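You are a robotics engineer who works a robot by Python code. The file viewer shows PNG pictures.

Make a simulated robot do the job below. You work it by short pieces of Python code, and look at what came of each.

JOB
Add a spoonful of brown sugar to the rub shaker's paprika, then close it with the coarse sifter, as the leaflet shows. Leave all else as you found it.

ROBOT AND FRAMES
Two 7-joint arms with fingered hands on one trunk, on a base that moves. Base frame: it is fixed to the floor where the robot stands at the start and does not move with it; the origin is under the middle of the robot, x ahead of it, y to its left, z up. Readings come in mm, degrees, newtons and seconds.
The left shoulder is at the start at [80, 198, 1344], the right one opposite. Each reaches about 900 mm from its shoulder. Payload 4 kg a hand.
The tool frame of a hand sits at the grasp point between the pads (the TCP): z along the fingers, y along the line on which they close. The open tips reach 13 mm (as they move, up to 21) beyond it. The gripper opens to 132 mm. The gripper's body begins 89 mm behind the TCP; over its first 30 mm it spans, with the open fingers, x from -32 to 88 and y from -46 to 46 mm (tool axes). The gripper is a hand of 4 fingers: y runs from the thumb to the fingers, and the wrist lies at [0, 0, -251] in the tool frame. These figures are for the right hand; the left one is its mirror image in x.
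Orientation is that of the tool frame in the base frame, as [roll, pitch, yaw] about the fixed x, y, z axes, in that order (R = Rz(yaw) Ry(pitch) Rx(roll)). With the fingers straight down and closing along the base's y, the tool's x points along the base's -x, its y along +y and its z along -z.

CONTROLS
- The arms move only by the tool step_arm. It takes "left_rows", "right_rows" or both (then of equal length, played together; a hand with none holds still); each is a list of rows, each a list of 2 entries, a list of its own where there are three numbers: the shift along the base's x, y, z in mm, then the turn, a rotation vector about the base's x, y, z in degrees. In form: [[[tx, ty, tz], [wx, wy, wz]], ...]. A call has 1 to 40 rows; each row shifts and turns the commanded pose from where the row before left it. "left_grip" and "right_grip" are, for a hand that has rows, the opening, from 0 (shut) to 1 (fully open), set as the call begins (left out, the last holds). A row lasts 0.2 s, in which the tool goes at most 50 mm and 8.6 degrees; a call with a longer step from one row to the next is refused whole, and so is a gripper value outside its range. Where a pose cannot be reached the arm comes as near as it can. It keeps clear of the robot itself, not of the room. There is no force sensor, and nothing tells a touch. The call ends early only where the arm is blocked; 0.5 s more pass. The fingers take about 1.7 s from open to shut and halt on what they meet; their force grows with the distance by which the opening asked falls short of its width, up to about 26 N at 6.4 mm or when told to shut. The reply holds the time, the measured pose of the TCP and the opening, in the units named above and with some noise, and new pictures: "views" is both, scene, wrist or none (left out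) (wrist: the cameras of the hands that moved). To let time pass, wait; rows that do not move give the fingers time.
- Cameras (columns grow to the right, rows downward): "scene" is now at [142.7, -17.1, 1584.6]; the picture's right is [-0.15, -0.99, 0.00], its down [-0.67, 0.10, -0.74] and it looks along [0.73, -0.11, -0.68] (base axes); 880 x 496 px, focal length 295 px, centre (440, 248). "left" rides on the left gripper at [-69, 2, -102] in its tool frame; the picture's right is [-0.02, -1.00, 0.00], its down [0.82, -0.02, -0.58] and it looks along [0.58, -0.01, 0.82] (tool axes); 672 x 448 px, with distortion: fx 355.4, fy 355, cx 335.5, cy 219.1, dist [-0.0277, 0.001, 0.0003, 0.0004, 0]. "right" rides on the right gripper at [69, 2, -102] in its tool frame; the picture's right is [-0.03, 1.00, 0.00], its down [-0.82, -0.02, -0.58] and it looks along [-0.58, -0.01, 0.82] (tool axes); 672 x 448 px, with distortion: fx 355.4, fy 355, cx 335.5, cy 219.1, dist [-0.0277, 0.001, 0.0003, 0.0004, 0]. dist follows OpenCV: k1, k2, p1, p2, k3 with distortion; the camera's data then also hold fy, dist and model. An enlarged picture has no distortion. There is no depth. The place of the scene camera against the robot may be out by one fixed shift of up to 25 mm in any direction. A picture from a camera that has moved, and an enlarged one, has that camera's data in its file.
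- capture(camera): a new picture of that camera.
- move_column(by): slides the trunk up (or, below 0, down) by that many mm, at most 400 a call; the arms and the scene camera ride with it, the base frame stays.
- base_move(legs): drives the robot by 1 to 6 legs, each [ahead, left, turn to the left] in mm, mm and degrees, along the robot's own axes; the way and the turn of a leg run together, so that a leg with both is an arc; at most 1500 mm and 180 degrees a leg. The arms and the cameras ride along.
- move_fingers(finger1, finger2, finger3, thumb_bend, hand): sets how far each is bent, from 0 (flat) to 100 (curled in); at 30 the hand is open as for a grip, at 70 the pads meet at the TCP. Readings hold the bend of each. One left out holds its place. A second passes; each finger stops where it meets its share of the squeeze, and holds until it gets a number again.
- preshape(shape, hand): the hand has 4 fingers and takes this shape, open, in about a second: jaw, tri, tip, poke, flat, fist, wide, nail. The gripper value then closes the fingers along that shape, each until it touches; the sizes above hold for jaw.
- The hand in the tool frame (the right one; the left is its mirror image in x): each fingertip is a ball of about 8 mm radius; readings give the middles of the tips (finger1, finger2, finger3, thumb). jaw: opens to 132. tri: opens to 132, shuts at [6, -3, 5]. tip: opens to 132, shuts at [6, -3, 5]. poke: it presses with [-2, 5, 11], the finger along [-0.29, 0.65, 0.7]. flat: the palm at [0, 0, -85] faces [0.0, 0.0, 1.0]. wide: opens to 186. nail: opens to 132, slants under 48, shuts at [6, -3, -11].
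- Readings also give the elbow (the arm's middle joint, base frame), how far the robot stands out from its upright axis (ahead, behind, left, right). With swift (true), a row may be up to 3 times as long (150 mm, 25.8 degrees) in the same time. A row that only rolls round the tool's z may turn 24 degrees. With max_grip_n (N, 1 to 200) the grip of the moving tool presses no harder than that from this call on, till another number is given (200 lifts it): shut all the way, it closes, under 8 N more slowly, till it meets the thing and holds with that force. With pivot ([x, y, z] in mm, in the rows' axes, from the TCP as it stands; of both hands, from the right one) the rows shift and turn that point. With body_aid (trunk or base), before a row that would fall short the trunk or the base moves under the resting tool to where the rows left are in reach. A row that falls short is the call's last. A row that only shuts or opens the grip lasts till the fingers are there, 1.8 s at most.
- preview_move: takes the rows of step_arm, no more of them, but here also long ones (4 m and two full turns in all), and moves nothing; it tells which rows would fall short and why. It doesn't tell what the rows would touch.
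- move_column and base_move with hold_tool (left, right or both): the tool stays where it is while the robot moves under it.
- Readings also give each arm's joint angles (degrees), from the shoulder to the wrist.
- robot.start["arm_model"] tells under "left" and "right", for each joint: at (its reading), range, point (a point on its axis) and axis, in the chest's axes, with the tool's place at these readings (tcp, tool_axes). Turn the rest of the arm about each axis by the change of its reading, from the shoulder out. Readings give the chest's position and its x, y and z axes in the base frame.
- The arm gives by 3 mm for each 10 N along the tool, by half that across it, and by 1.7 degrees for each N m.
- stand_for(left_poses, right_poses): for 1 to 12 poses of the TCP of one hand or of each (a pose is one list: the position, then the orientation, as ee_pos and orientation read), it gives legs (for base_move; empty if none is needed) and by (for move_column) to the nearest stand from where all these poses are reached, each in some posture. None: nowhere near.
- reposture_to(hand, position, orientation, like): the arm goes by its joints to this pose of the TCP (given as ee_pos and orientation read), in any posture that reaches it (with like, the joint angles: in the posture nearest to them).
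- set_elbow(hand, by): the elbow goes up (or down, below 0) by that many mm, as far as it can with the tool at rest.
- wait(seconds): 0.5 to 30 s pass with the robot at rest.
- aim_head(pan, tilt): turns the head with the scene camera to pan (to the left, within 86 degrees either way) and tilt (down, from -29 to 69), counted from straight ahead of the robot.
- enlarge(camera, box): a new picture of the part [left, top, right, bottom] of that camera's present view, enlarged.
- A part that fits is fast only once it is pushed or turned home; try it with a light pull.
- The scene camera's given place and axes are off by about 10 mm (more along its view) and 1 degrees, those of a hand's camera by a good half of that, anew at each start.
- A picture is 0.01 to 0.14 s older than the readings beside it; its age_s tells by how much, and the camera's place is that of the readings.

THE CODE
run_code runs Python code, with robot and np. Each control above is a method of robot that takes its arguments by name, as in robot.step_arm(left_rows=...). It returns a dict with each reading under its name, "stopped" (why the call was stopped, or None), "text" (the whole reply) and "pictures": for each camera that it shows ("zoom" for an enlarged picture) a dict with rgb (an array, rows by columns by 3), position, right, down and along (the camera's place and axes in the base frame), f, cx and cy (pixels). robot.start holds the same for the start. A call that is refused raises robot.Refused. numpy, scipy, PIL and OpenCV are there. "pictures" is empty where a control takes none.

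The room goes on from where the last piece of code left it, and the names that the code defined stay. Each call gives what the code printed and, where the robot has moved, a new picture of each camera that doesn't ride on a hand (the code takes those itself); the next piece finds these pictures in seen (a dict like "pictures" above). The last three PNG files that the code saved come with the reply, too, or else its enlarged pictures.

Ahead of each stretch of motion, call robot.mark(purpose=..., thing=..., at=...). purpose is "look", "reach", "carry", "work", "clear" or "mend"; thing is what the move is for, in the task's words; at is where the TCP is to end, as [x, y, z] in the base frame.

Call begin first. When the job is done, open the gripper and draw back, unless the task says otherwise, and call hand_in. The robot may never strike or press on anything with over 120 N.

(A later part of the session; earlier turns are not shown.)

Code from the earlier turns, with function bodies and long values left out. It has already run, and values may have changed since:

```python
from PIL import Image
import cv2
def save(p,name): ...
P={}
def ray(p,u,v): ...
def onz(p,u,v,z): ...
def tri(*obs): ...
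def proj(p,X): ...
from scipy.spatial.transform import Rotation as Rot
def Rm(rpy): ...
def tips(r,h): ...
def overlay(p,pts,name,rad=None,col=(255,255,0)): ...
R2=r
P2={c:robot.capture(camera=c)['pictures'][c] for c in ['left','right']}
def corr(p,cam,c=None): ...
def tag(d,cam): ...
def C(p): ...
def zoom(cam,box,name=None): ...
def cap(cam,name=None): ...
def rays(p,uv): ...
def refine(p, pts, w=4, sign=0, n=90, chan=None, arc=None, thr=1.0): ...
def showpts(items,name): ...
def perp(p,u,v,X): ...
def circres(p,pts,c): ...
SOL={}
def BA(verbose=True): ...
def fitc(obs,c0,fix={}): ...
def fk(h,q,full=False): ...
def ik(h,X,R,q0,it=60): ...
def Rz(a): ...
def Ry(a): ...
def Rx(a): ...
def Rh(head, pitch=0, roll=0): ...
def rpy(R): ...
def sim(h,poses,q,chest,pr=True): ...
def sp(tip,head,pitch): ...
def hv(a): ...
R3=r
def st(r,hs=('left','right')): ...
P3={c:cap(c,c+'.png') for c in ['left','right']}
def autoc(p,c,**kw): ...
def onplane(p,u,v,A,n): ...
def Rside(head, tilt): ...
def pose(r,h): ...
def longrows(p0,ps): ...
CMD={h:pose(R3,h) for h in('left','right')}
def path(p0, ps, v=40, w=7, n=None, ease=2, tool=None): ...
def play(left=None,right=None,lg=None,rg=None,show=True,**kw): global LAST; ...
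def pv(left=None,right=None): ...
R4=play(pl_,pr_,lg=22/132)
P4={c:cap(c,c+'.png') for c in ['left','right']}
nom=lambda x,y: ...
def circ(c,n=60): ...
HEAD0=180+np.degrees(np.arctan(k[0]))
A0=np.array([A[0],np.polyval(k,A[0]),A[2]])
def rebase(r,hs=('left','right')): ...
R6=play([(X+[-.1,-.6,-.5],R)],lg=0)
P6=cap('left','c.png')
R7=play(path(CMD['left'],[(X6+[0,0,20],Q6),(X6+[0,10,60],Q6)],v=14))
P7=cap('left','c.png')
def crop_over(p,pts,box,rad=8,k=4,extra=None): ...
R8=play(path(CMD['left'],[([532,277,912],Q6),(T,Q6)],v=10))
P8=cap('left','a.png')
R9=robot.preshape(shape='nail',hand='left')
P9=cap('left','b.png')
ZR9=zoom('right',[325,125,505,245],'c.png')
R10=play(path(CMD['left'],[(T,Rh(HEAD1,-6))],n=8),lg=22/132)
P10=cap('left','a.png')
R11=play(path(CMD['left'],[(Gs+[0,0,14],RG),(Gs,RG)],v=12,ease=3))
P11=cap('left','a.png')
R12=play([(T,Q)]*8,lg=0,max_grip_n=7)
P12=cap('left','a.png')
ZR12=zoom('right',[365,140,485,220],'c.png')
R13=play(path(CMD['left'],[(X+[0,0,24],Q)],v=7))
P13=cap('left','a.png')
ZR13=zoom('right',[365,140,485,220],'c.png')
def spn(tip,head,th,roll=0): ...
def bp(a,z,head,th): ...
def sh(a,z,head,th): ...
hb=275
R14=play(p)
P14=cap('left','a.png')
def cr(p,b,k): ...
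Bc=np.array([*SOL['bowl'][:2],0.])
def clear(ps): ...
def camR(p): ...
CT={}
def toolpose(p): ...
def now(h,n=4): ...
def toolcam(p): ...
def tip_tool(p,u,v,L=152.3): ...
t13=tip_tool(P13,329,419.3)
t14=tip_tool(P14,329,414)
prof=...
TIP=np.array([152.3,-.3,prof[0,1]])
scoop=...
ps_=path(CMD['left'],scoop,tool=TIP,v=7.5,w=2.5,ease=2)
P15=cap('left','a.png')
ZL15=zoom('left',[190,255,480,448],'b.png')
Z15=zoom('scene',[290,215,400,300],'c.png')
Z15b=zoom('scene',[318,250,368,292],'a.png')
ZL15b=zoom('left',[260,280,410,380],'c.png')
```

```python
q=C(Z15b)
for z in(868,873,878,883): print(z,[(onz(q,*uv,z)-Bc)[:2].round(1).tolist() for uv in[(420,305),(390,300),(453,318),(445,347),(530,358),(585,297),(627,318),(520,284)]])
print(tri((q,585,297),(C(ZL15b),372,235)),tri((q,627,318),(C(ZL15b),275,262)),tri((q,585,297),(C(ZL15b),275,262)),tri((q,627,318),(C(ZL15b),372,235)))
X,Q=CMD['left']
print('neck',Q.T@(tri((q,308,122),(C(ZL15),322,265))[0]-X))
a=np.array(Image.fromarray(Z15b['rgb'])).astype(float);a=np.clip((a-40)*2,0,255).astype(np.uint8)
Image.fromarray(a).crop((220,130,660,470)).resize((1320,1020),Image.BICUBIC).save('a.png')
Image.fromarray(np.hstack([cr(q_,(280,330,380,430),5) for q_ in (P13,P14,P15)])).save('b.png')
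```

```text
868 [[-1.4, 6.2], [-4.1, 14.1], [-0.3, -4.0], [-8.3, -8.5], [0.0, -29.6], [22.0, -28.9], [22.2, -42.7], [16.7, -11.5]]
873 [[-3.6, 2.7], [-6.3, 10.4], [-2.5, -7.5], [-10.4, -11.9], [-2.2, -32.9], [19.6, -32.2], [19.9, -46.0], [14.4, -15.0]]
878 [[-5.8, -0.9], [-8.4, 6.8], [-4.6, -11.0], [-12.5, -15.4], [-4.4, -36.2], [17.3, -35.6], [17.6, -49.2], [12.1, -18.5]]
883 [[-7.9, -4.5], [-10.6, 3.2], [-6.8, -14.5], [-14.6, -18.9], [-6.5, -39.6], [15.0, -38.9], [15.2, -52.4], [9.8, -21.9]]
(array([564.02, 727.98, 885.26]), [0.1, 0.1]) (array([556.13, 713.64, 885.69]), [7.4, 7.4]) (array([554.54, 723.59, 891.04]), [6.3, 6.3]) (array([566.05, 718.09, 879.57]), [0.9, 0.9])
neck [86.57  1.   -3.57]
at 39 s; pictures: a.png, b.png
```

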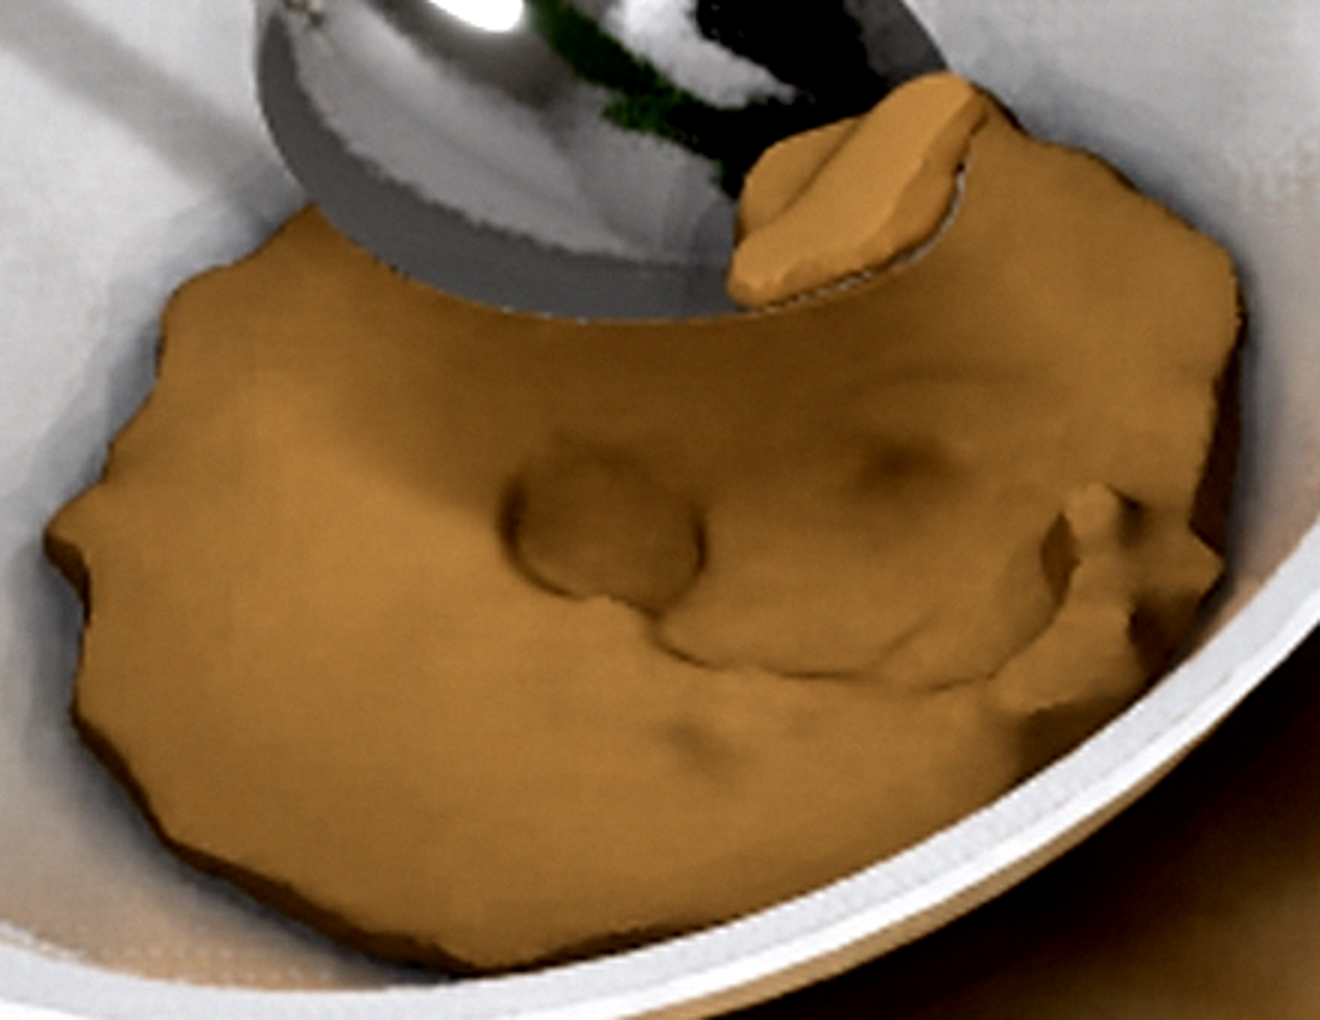

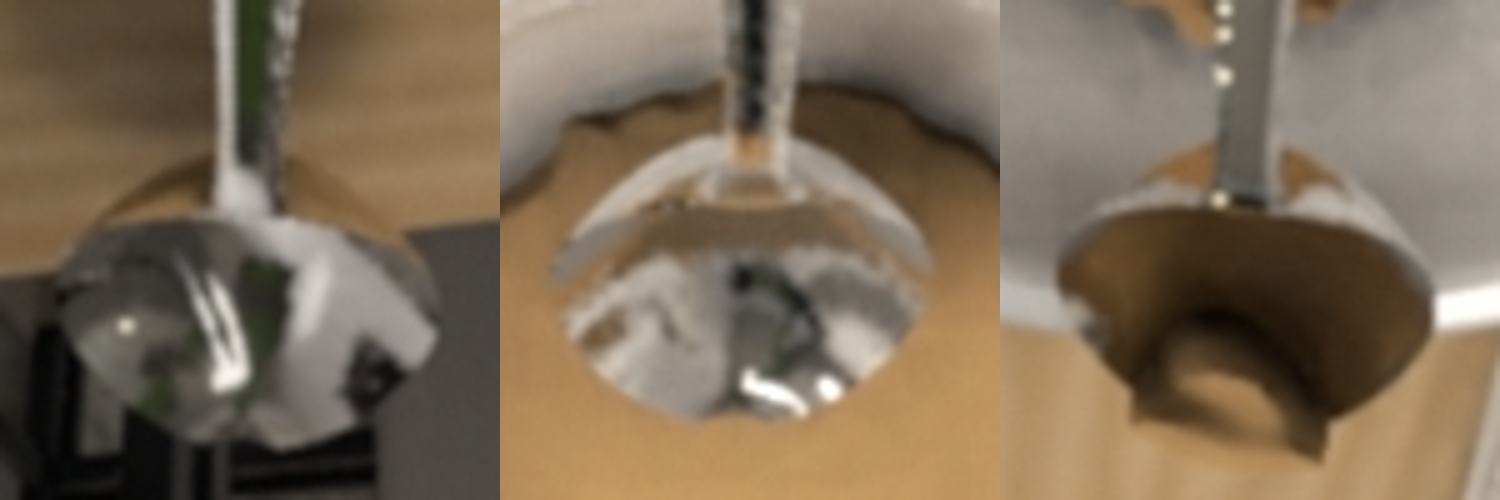

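```python
prof=np.array([(152.3,3.6),(145,9.1),(133.9,12.9),(118.6,13.9),(103.7,10),(93,3.4),(89,-3.5),(80,-6.7),(69,-6.7),(57,-6),(35,-5)])
prof[:,1]+=(5.7-3.6)*(prof[:,0]+18)/170
TIP=np.array([152.3,-.3,prof[0,1]]);sp_pts=np.c_[prof[:,0],0*prof[:,0],prof[:,1]];PIT0=-8.1
ROLL=-3.5
def spn(tip,head,th,roll=None):
    R=Rh(head,th+PIT0,ROLL if roll is None else roll);return (np.array(tip,float)-R@TIP,R)
s2a=[bp(20,918,hb,25),bp(-15,895,hb,50),bp(-26,878,hb,58),bp(-24,867,hb,56)]
s2b=[bp(-8,865.5,hb,45),bp(8,865.5,hb,38),bp(24,866,hb,34)]
s2c=[bp(38,869,hb,31.5),bp(46,874,hb,28.5),bp(52.5,880,hb,25),bp(59.5,888,hb,21),bp(64,896,hb,16.5),bp(63,908,hb,10.5),bp(58,922,hb,5),bp(52,936,hb,0)]
pa=path(CMD['left'],s2a,tool=TIP,v=22,w=6,ease=1);pb=path(pa[-1],s2b,tool=TIP,v=9,w=4,ease=1);pc=path(pb[-1],s2c,tool=TIP,v=6.5,w=2.3,ease=1)
clear(pa+pb+pc);pv(pa+pb+pc[::2])
```

```text
46.5 936.2 4.4 [31.2 18.8]
39.7 931.4 9.8 [30.1 80. ]
32.7 926.6 15.3 [36.3 87. ]
25.6 921.8 20.8 [50.5 93.9]
18.2 916.8 26.3 [ 47.5 100.5]
10.5 912.4 31.9 [ 43.9 107.1]
2.7 908.0 37.4 [ 40.4 113.4]
-5.1 903.2 43.0 [ 36.4 118.5]
-12.9 897.0 48.5 [ 30.5 121.6]
-20.6 889.4 54.1 [ 22.9 122.5]
-25.7 874.2 57.6 [  7.6 112.3]
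-24.0 867.0 56.0 [  0.5 102.8]
-22.1 866.6 54.2 [ 0.1 99.9]
-17.5 866.0 50.7 [-0.5 94.1]
-11.9 865.6 47.2 [-0.9 88.1]
-5.6 865.5 43.7 [-1.1 82.1]
1.9 865.5 40.3 [-1.7 76. ]
10.4 865.5 37.3 [-2.1 70.6]
19.4 865.8 34.9 [-2.2 66.3]
24.0 866.0 34.0 [-2.2 64.9]
27.6 866.3 33.6 [-1.9 10.4]
35.4 868.1 32.1 [-0.6  9.7]
42.5 871.4 30.0 [-0.4 11.1]
47.5 875.2 27.8 [-0.3 10.8]
51.5 879.0 25.5 [-0.5 10.5]
55.7 883.3 23.3 [-0.9 11.4]
59.4 887.8 21.1 [-0.7 10.6]
62.3 891.8 18.9 [-0.8  9.2]
64.0 895.7 16.7 [0.9 7.8]
63.9 899.9 14.4 [5.2 6.4]
63.4 904.3 12.2 [10.2  5.3]
62.8 909.2 10.0 [15.9  4.6]
61.0 914.6 7.8 [23.8  4.5]
58.6 920.5 5.6 [32.9  6. ]
56.2 926.5 3.3 [35.3  6.1]
53.5 932.8 1.1 [33.3  7.1]
52.0 936.0 -0.0 [32.4  7.7]
every row is in reach
left fingertips at the last pose, as now bent (base frame): [[530.0, 887.0, 928.0], [533.0, 851.0, 934.0], [554.0, 853.0, 933.0], [553.0, 889.0, 928.0]]
at 39 s; pictures: scene
```

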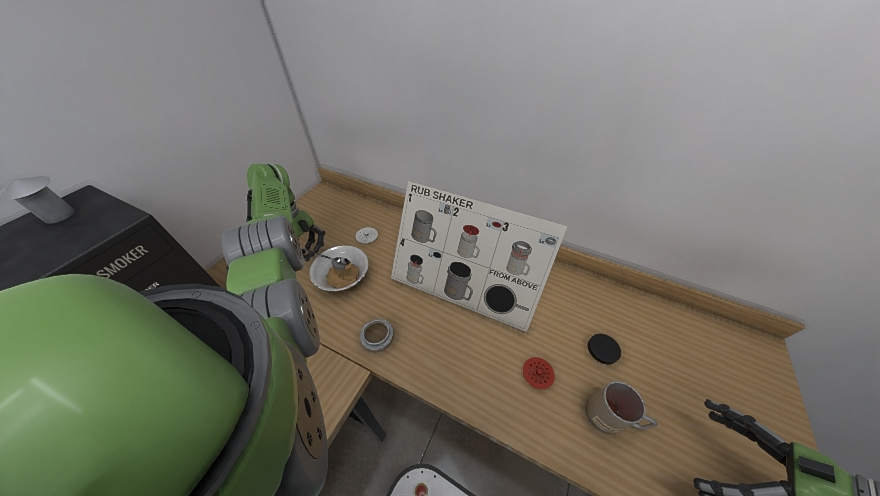

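```python
robot.mark(purpose='work',thing='spoonful of brown sugar',at=list(map(float,pb[-1][0])))
R16=play(pa+pb)
P16=cap('left');ZL16=zoom('left',[190,255,480,448],'b.png');Z16=zoom('scene',[300,235,385,300],'c.png')
Image.fromarray(np.hstack([cr(q_,(280,330,380,430),5) for q_ in (P14,P15,P16)])).save('a.png')
X,Q=toolpose(P16);print(X+Q@TIP-Bc)
```

```text
left rows 20 err [-1.  -0.  -0.6] [-0.1 -0.3  0.1]
t 43.2 stopped None chest [105.9, 198.6, 1354.0]
left [539.6, 878.5, 937.1] [176.8, 25.8, -84.8] w 5.9 nail q [44.5, 23.1, 34.8, 43.6, 124.9, 105.4, -73.6] bend [73.0, 74.0, 73.0, 58.0]
[  2.74 -24.85 866.28]
at 45 s; pictures: scene, b.png, c.png, a.png
```

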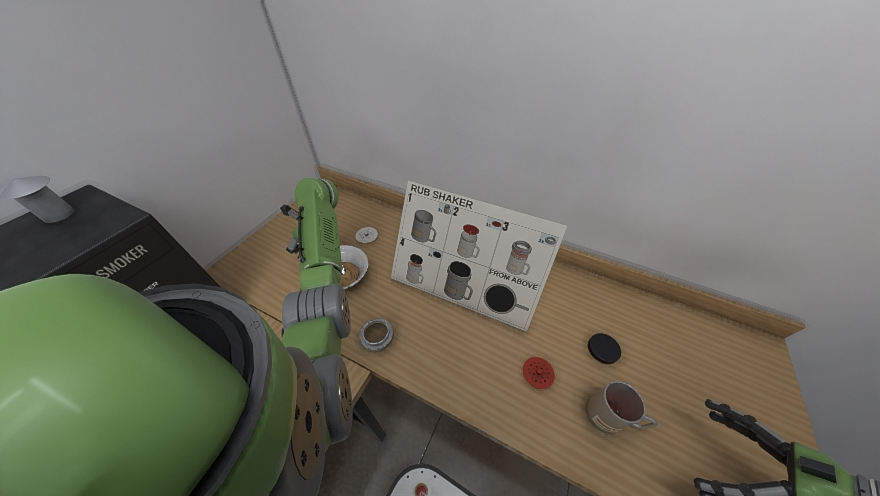

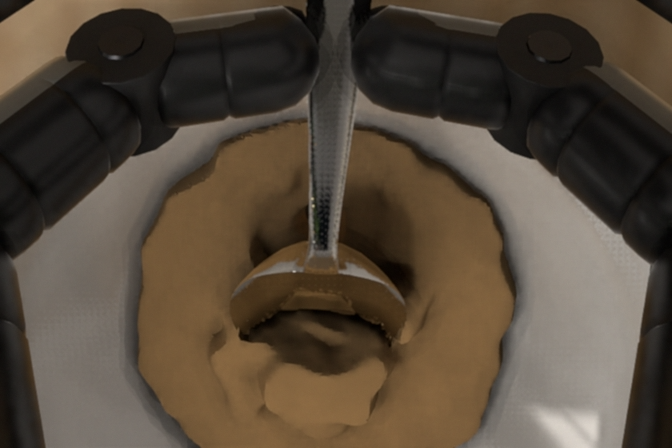

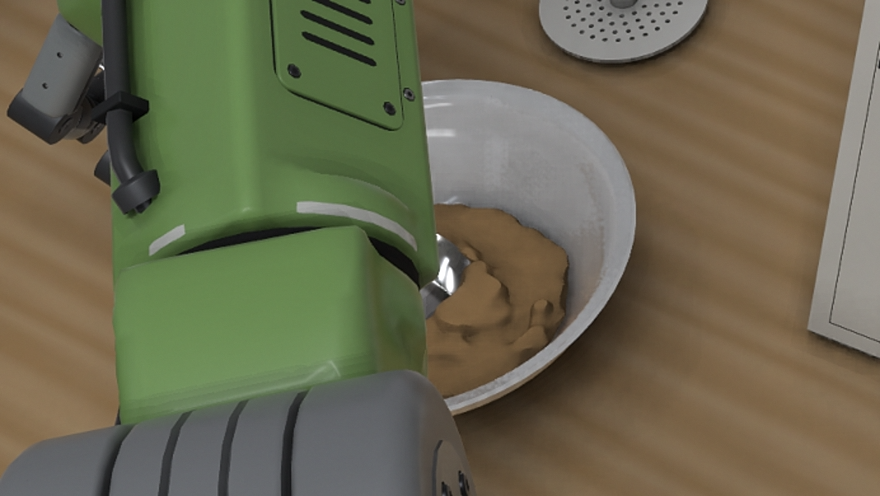

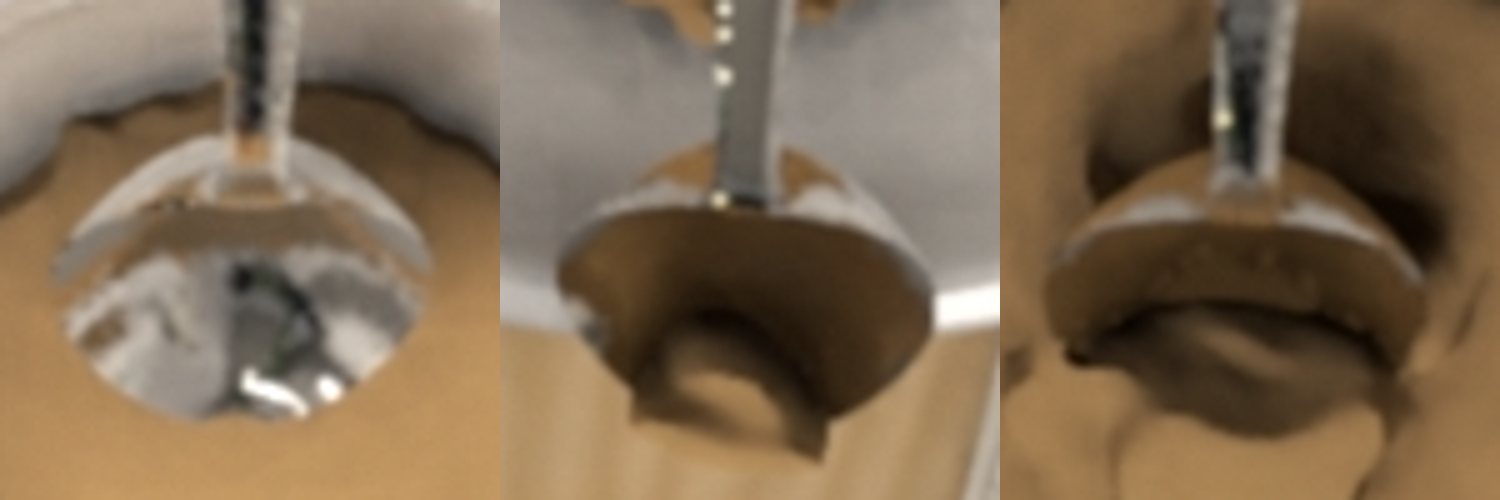

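```python
robot.mark(purpose='work',thing='spoonful of brown sugar',at=list(map(float,pc[-1][0])))
R17=play(pc)
P17=cap('left');ZL17=zoom('left',[190,255,480,448],'b.png');Z17=zoom('scene',[305,240,378,296],'c.png');ZR17=zoom('right',[340,205,410,252],'a.png')
X,Q=toolpose(P17);print(X+Q@TIP-Bc)
```

```text
left rows 17 err [ 0.3 -0.   0.6] [ 1.5 -0.2  0.1]
t 51.6 stopped None chest [107.6, 199.8, 1348.8]
left [541.8, 867.6, 920.8] [176.8, -6.6, -84.9] w 6.5 nail q [53.6, 69.3, -3.4, 15.4, 147.9, 107.0, -83.2] bend [74.0, 74.0, 73.0, 58.0]
[  5.02 -53.5  931.73]
at 52 s; pictures: scene, b.png, c.png, a.png
```

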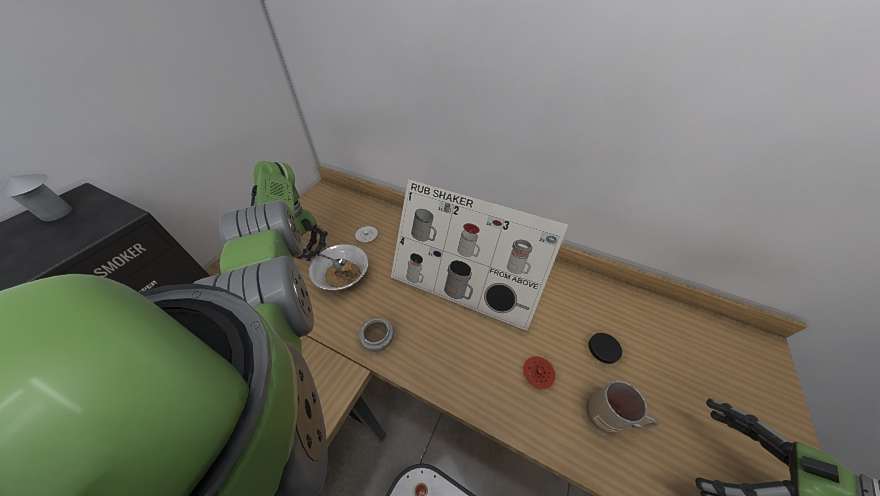

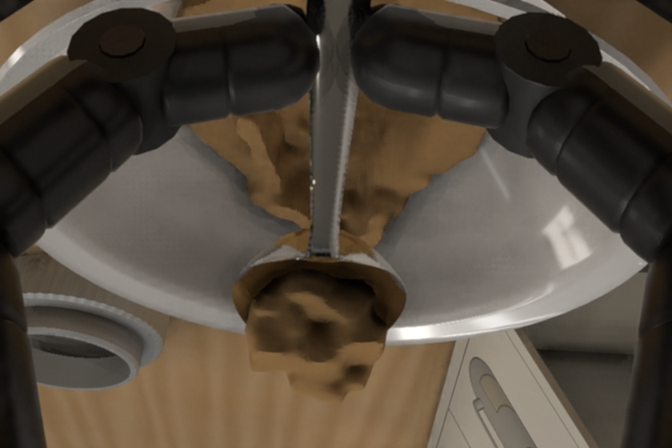

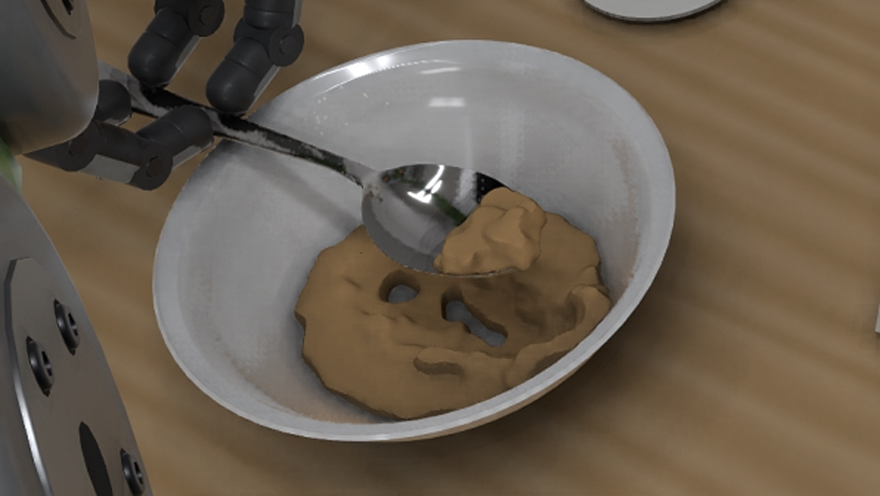

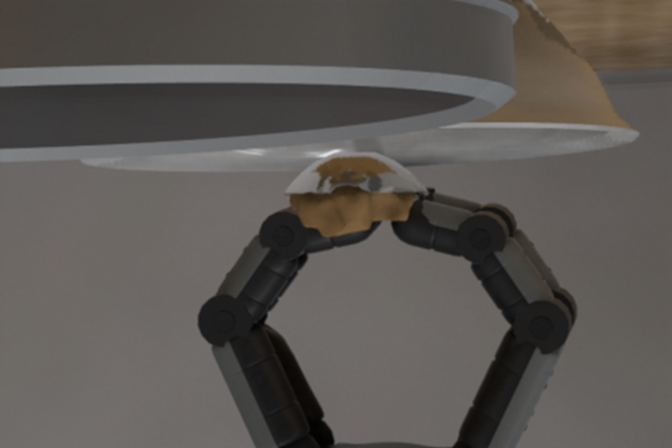

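```python
Image.fromarray(np.hstack([cr(q_,(280,330,380,430),5) for q_ in (P15,P16,P17)])).save('a.png')
def setprof(zt):
    global prof,TIP,sp_pts,PIT0
    prof=np.array([(152.3,3.6),(145,9.1),(133.9,12.9),(118.6,13.9),(103.7,10),(93,3.4),(89,-3.5),(80,-6.7),(69,-6.7),(57,-6),(35,-5)])
    prof[:,1]+=(zt-3.6)*(prof[:,0]+18)/170
    TIP=np.array([152.3,-.3,prof[0,1]]);sp_pts=np.c_[prof[:,0],0*prof[:,0],prof[:,1]];PIT0=-7.4-np.degrees((zt-3.6)/170)
setprof(8.5)
SHc=np.array([*SOL['rim'][:2],0.])
carry=[spn([553,700,950],274,0),spn([532,560,962],262,-4),spn([512,270,982],238,-5),sh(12,993,217,-2)]
pc_=path(CMD['left'],carry,tool=TIP,v=25,w=3,ease=4);print(len(pc_))
P_=np.array([x for x,_ in pc_]);T_=np.array([x+R@TIP for x,R in pc_]);print(np.c_[P_,T_].round()[::3])
pv(pc_[:40])
sim('left',carry,R17['left_joint angles'],np.array(R17['chest position']))
```

```text
36
[[542. 864. 924. 554. 713. 938.]
 [544. 824. 936. 549. 673. 955.]
 [549. 750. 935. 537. 600. 960.]
 [557. 676. 938. 529. 528. 964.]
 [565. 602. 942. 522. 458. 970.]
 [573. 528. 946. 517. 390. 975.]
 [583. 455. 950. 513. 322. 979.]
 [594. 381. 954. 512. 256. 983.]
 [609. 309. 958. 515. 191. 986.]
 [626. 237. 963. 523. 127. 989.]
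 [646. 165. 967. 533.  65. 991.]
 [662. 108. 971. 543.  15. 993.]]
every row is in reach
left fingertips at the last pose, as now bent (base frame): [[677.0, 113.0, 981.0], [648.0, 91.0, 987.0], [660.0, 75.0, 985.0], [690.0, 95.0, 979.0]]
[543. 851. 934.] [ 53.  61.  12.  10. 146. 113. -87.] 0.0 elb [ 377.  652. 1253.]
[553. 709. 936.] [ 43.  21.  66.   3. 140. 128. -97.] 0.0 elb [ 354.  554. 1217.]
[592. 397. 953.] [  5.  -9.  94.  10. 139. 135. -87.] 0.0 elb [ 331.  411. 1205.]
[666.  94. 972.] [-29.  48.  36.   7. 147. 122. -66.] 0.0 elb [ 446.  256. 1252.]
at 52 s; pictures: scene, a.png
```

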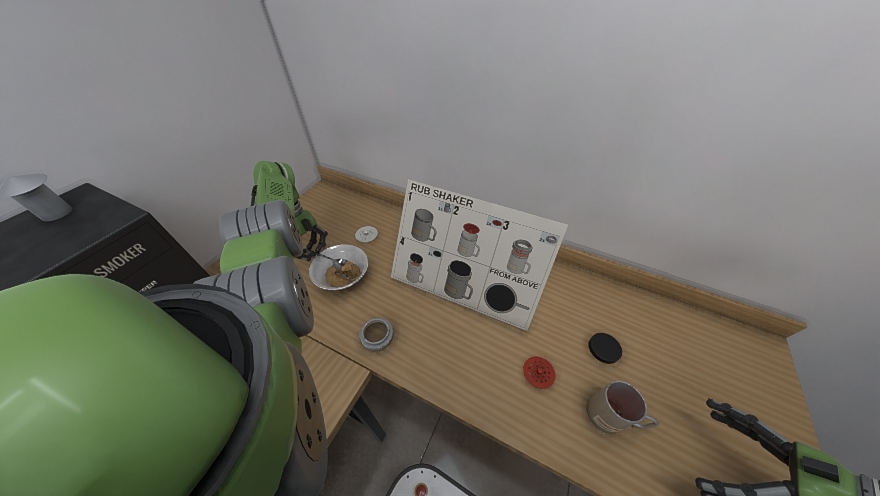

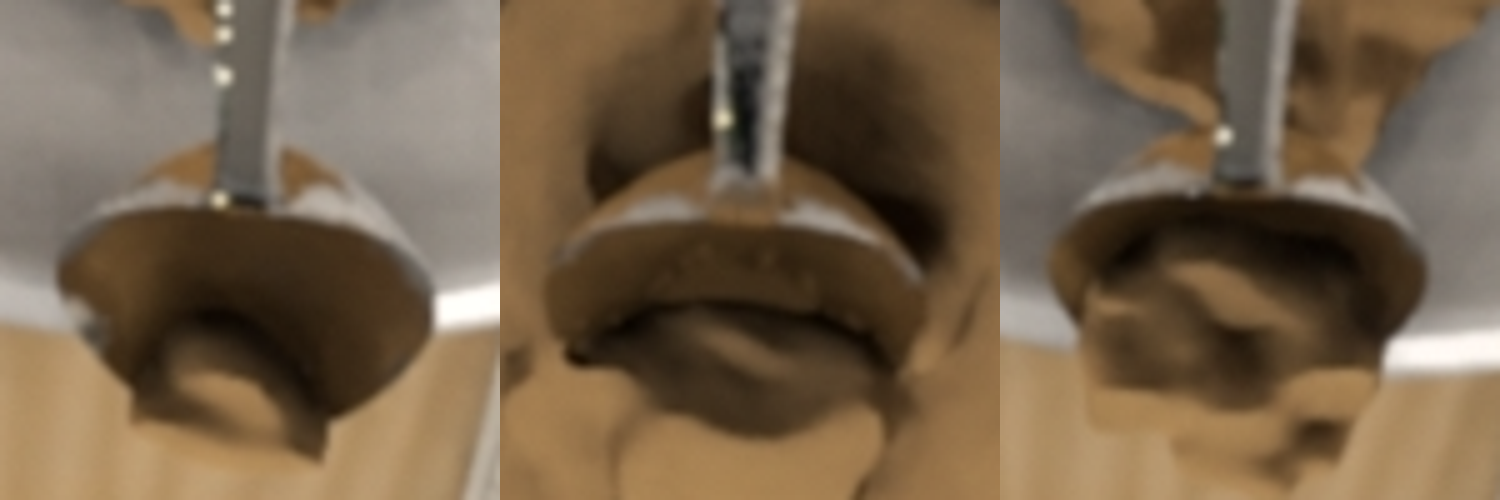

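```python
robot.mark(purpose='carry',thing='spoonful of brown sugar',at=list(map(float,pc_[-1][0])))
R18=play(pc_)
P18=cap('left');ZL18=zoom('left',[190,255,480,448],'b.png');ZR18=zoom('right',[265,170,445,290],'a.png');Z18=zoom('scene',[570,360,690,440],'c.png')
X,Q=toolpose(P18);print(X+Q@TIP-SHc)
```

```text
left rows 36 err [ 1.  -1.1 -0.8] [ 0.6 -0.8  0.2]
t 60.0 stopped None chest [107.1, 195.6, 1366.8]
left [667.4, 92.6, 971.4] [176.5, -10.0, -142.8] w 6.4 nail q [-28.9, 47.4, 16.8, 34.3, 138.6, 133.6, -72.1] bend [73.0, 74.0, 73.0, 58.0]
[ -8.63  -9.39 990.44]
at 60 s; pictures: scene, b.png, a.png, c.png
```

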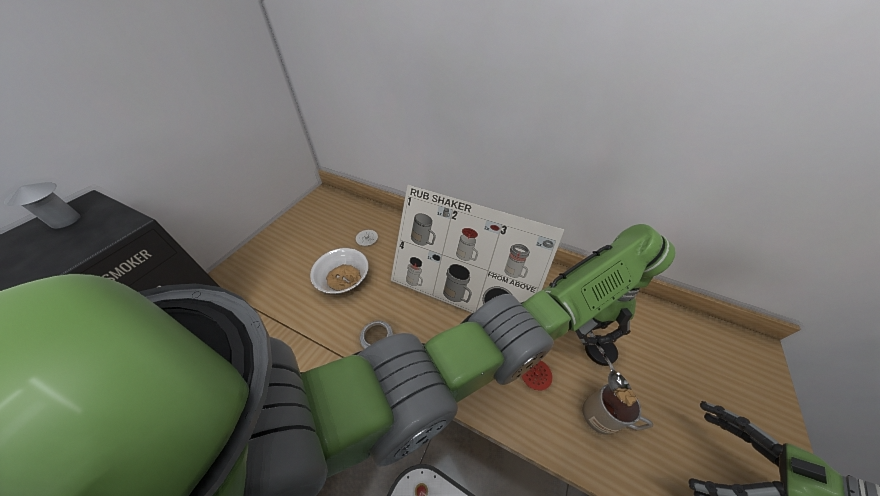

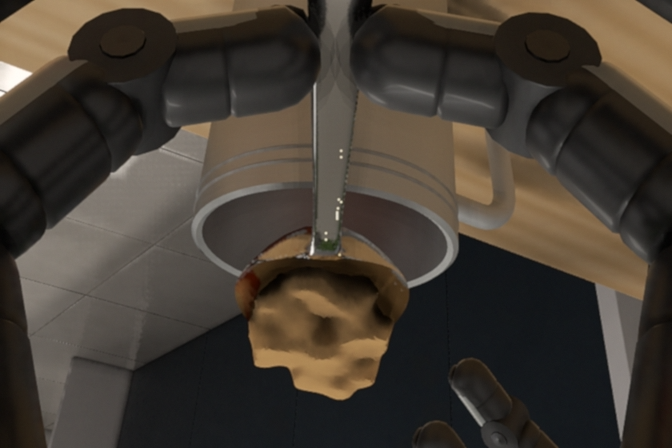

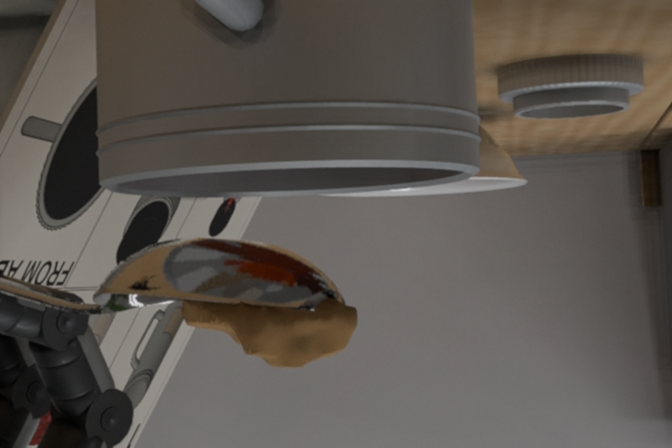

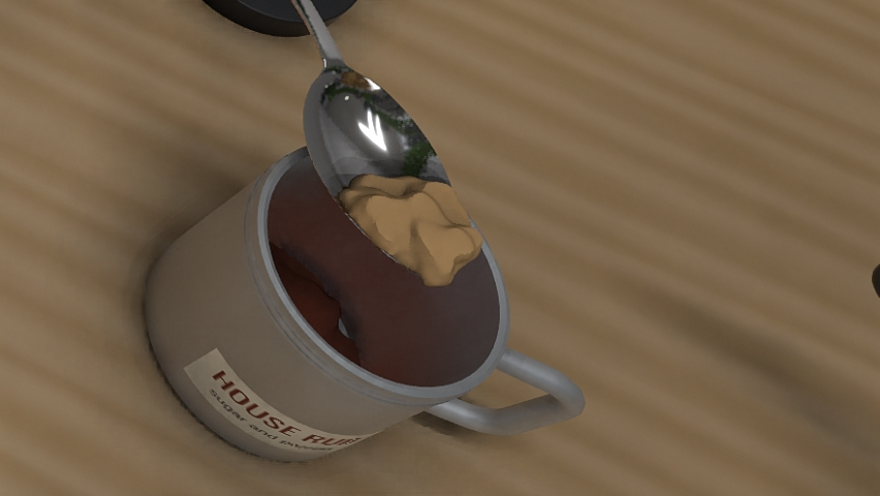

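```python
dump=[sh(6,983,203,18),sh(0,968,185,38),sh(-3,956,166,63),sh(-5,952,154,92)]
pd_=path(CMD['left'],dump,tool=TIP,v=20,w=5.5,ease=2);print(len(pd_));pv(pd_)
robot.mark(purpose='work',thing='spoonful of brown sugar',at=list(map(float,pd_[-1][0])))
R19=play(pd_)
P19=cap('left','b.png');ZR19=zoom('right',[205,50,505,290],'a.png');Z19=zoom('scene',[570,360,690,440],'c.png')
```

```text
23
every row is in reach
left fingertips at the last pose, as now bent (base frame): [[564.0, 15.0, 1123.0], [561.0, 17.0, 1087.0], [553.0, -2.0, 1087.0], [556.0, -5.0, 1123.0]]
left rows 23 err [-0.9 -0.2  0.2] [-0.7 -0.8  0.1]
t 65.2 stopped None chest [106.1, 196.0, 1366.5]
left [567.9, 3.1, 1104.4] [178.9, 84.0, 156.5] w 6.4 nail q [-63.0, -13.7, 28.1, 98.0, 105.6, 56.8, -52.2] bend [74.0, 74.0, 74.0, 58.0]
at 65 s; pictures: scene, b.png, a.png, c.png
```

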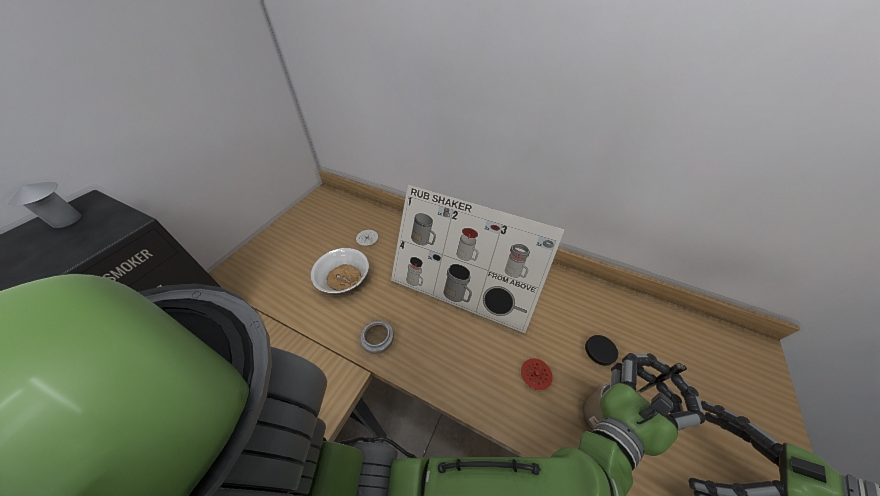

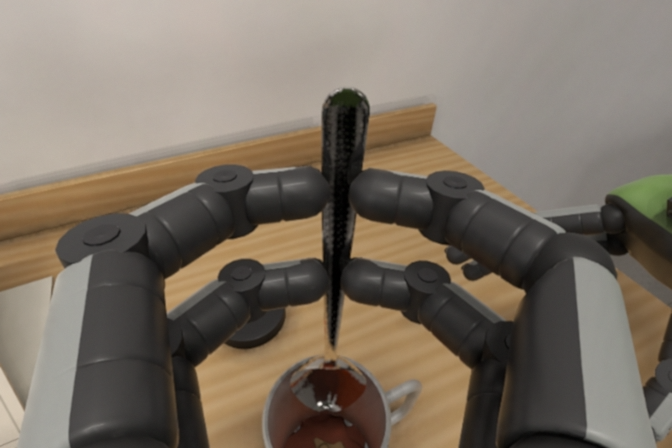

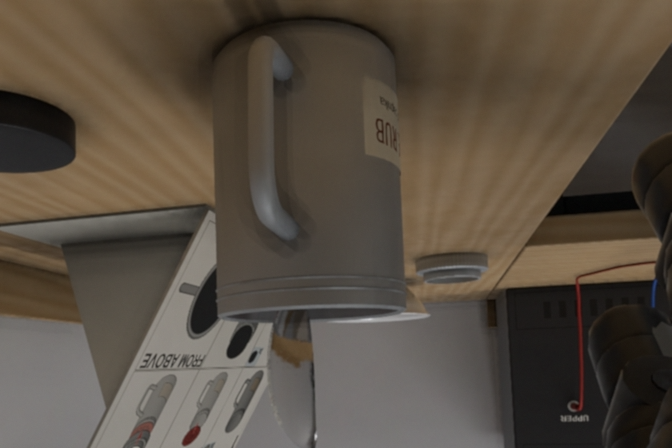

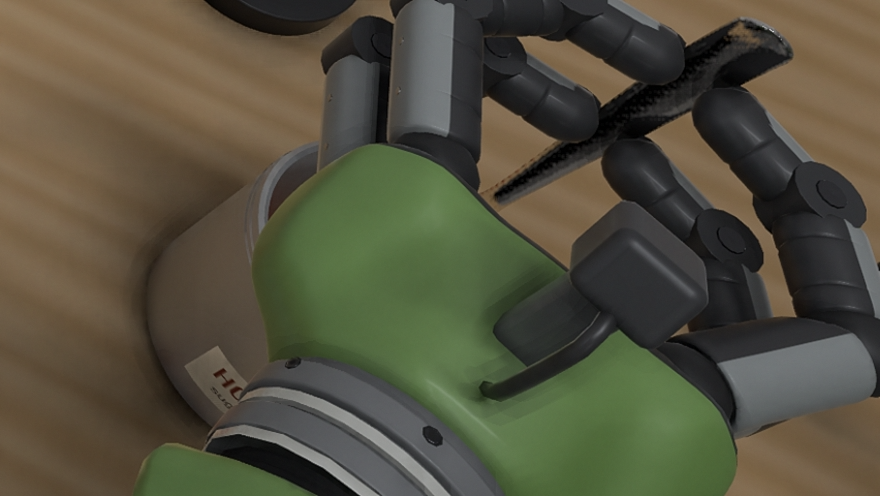

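```python
ZL19=zoom('left',[250,340,412,448]);a=(255*(ZL19['rgb']/255.)**0.7).astype(np.uint8);Image.fromarray(a).resize((1008,672),Image.BICUBIC).save('a.png')
Zt=zoom('scene',[290,230,620,420],'b.png')
```

```text
at 65 s; pictures: a.png, b.png
```

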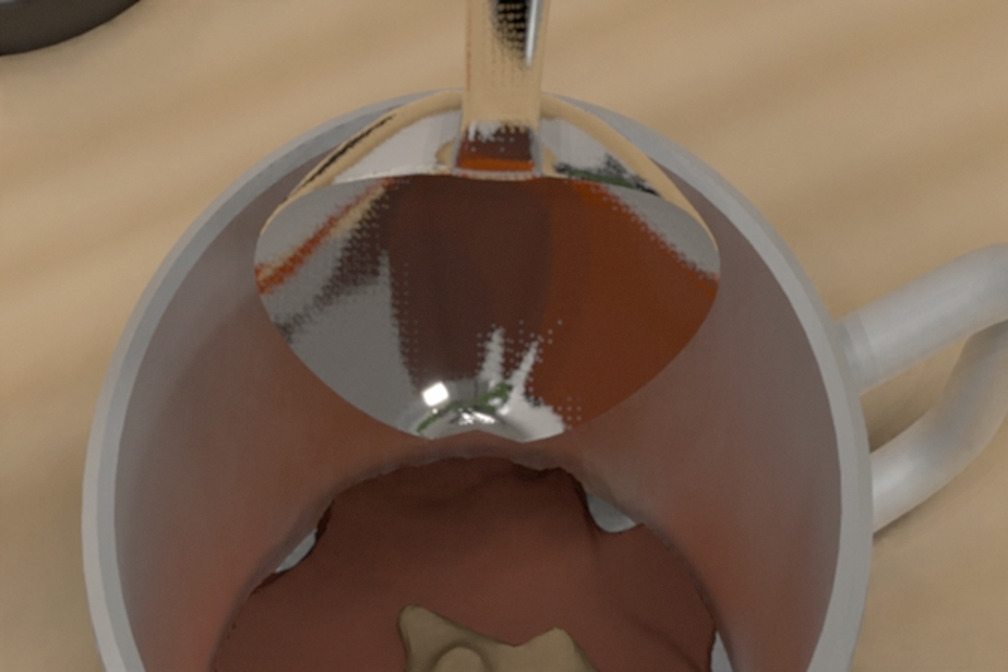

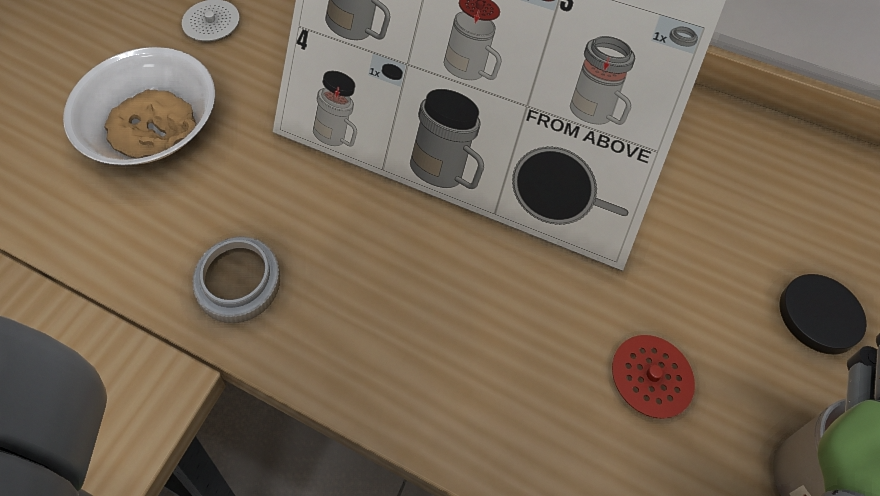

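```python
from matplotlib.path import Path as MP
```

```text
Traceback (most recent call last):
  File "code60", line 2, in <module>
    from matplotlib.path import Path as MP
ModuleNotFoundError: No module named 'matplotlib'
at 65 s; pictures: none, as the robot has not moved
```

```python
def inpoly(poly,uv,shape=(496,880)):
    m=np.zeros(shape,np.uint8);cv2.fillPoly(m,[np.array(poly,np.int32)],1);m=cv2.dilate(m,np.ones((3,3)))
    u=np.clip(uv[:,0].round().astype(int),0,shape[1]-1);v=np.clip(uv[:,1].round().astype(int),0,shape[0]-1);return m[v,u]>0
nk=tri((C(ZR18),95,300),(C(Z18),333,66),(C(ZL18),325,256));print(nk)
X,Q=toolpose(ZL18);Rsp=Q@Rx(3.2)@Ry(9.1).T if False else Rz(217.2)@Ry(-0.8)
N=nk[0]
g=np.mgrid[0:70:1.,-24:24:1.,-14:20:1.].reshape(3,-1).T
W=N+g@Rsp.T
rho2=((g[:,0]-31.5)/31.5)**2+(g[:,1]/(19.5*(1-0.12*(g[:,0]-31.5)/31.5)))**2
floor=np.where(rho2<1,-12.5*np.clip(1-rho2,0,1)**0.8,0)
cav=(g[:,2]>floor)&(g[:,2]<0)&(rho2<1);print('level capacity',cav.sum()/1000)
top=inpoly([(340,196),(362,175),(410,178),(448,186),(470,222),(482,240),(478,255),(455,283),(430,286),(400,262),(365,232)],proj(C(Z18),W))
side=inpoly([(183,302),(185,323),(228,333),(248,355),(290,366),(345,350),(357,322),(356,306),(340,300),(320,270),(270,245),(200,238),(150,245),(150,300)],proj(C(ZR18),W))
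back=inpoly([(247,320),(253,362),(290,370),(296,390),(345,400),(375,380),(390,320),(395,280),(340,228),(290,232),(245,280)],proj(C(ZL18),W))
above=(g[:,2]>=0)&top&side&back
foot=np.zeros((70,48),bool);ii=g[above&(g[:,2]<2)];foot[ii[:,0].astype(int),(ii[:,1]+24).astype(int)]=True
below=cav&foot[g[:,0].astype(int),(g[:,1]+24).astype(int)]
print('above',above.sum()/1000,'below',below.sum()/1000,'foot',foot.sum(),ii[:,0].min(),ii[:,0].max())
t=np.linspace(0,2*np.pi,50);rimp=N+np.c_[31.5+31.5*np.cos(t),19.5*np.sin(t)*(1-.12*np.cos(t)),0*t]@Rsp.T
showpts([(p_,proj(C(p_),rimp)) for p_ in(Z18,ZR18)],'a.png')
Zb2=zoom('scene',[305,243,378,299],'b.png')
print(fitc([autoc(Zb2,SOL['bowl'],sign=-1,w=14,arc=lambda u,v:v<300)],SOL['bowl'],{2:SOL['bowl'][2],3:SOL['bowl'][3]}))
```

```text
(array([601.98,  40.76, 988.48]), [2.6, 1.8, 1.9])
level capacity 12.454
above 9.123 below 4.23 foot 956 35.0 68.0
(array([550.14, 768.19, 915.32,  83.74]), 0.08)
at 65 s; pictures: a.png, b.png
```

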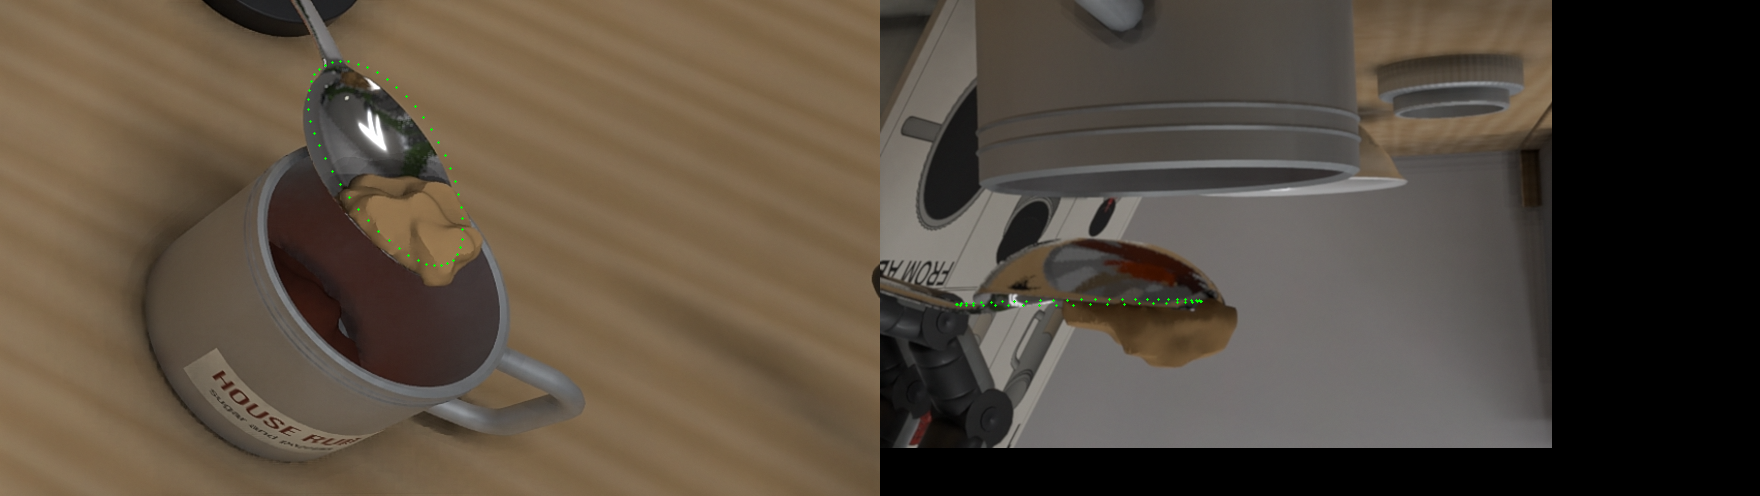

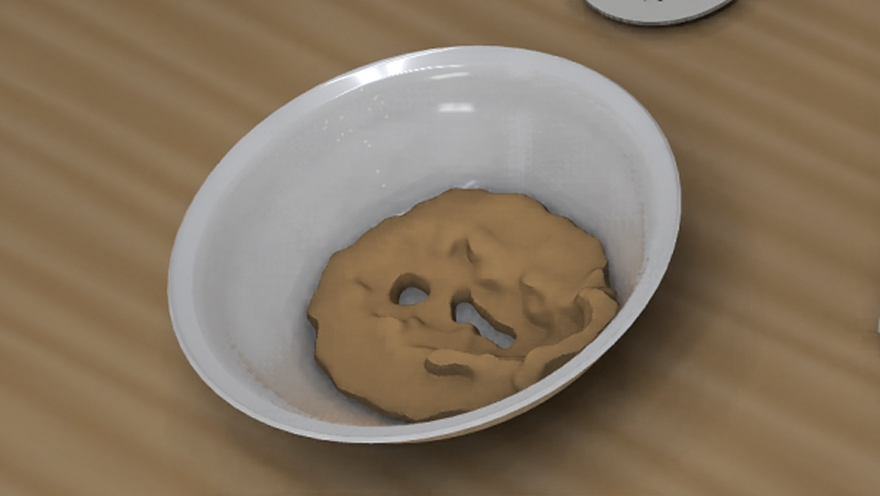

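```python
print(tip_tool(P19,327,410))
setprof(9.5)
Rf=Rh(HEAD0,-7.7,-1.5);Xf=A0-Rf@TIP;Xf[2]=863.2;print(Xf,Xf+Rf@TIP)
back=[sh(-4,985,155,84),spn([505,140,965],163,45,-2.5),(Xf+[0,-6,32],Rh(HEAD0,-3,-1.5)),(Xf+[0,0,7],Rf)]
p1=path(CMD['left'],back,tool=TIP,v=36,w=7,ease=2);p2=path(p1[-1],[(Xf,Rf)],v=4,ease=0)
P_=np.array([x for x,_ in p1]);T_=np.array([x+R@TIP for x,R in p1]);print(np.c_[P_,T_].round()[::2]);pv(p1+p2)
robot.mark(purpose='carry',thing='spoon',at=list(map(float,Xf)))
R20=play(p1+p2)
P20=cap('left','a.png');ZR20=zoom('right',[365,140,485,220],'b.png');Z20=zoom('scene',[570,375,680,445],'c.png')
```

```text
[152.3    0.97   9.68]
[562.68 276.31 863.2 ] [413.75 307.68 874.18]
[[ 574.    1. 1114.  560.    8.  963.]
 [ 596.   -5. 1131.  556.   13.  985.]
 [ 612.   23. 1112.  541.   51.  980.]
 [ 618.   75. 1083.  519.  108.  971.]
 [ 615.  127. 1045.  493.  162.  960.]
 [ 597.  179. 1003.  461.  214.  943.]
 [ 577.  228.  958.  432.  261.  923.]
 [ 563.  267.  903.  414.  299.  897.]
 [ 563.  276.  870.  414.  308.  881.]]
every row is in reach
left fingertips at the last pose, as now bent (base frame): [[584.0, 282.0, 872.0], [549.0, 289.0, 877.0], [544.0, 269.0, 876.0], [579.0, 260.0, 872.0]]
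left rows 19 err [-0.6  0.5  0. ] [-0.1 -1.4  0.2]
t 70.0 stopped None chest [105.4, 196.6, 1358.0]
left [562.1, 276.8, 863.2] [178.3, -6.3, 168.3] w 4.3 nail q [-18.3, -7.8, 49.8, 58.8, 127.4, 136.7, -135.5] bend [76.0, 74.0, 74.0, 89.0]
at 70 s; pictures: scene, a.png, b.png, c.png
```

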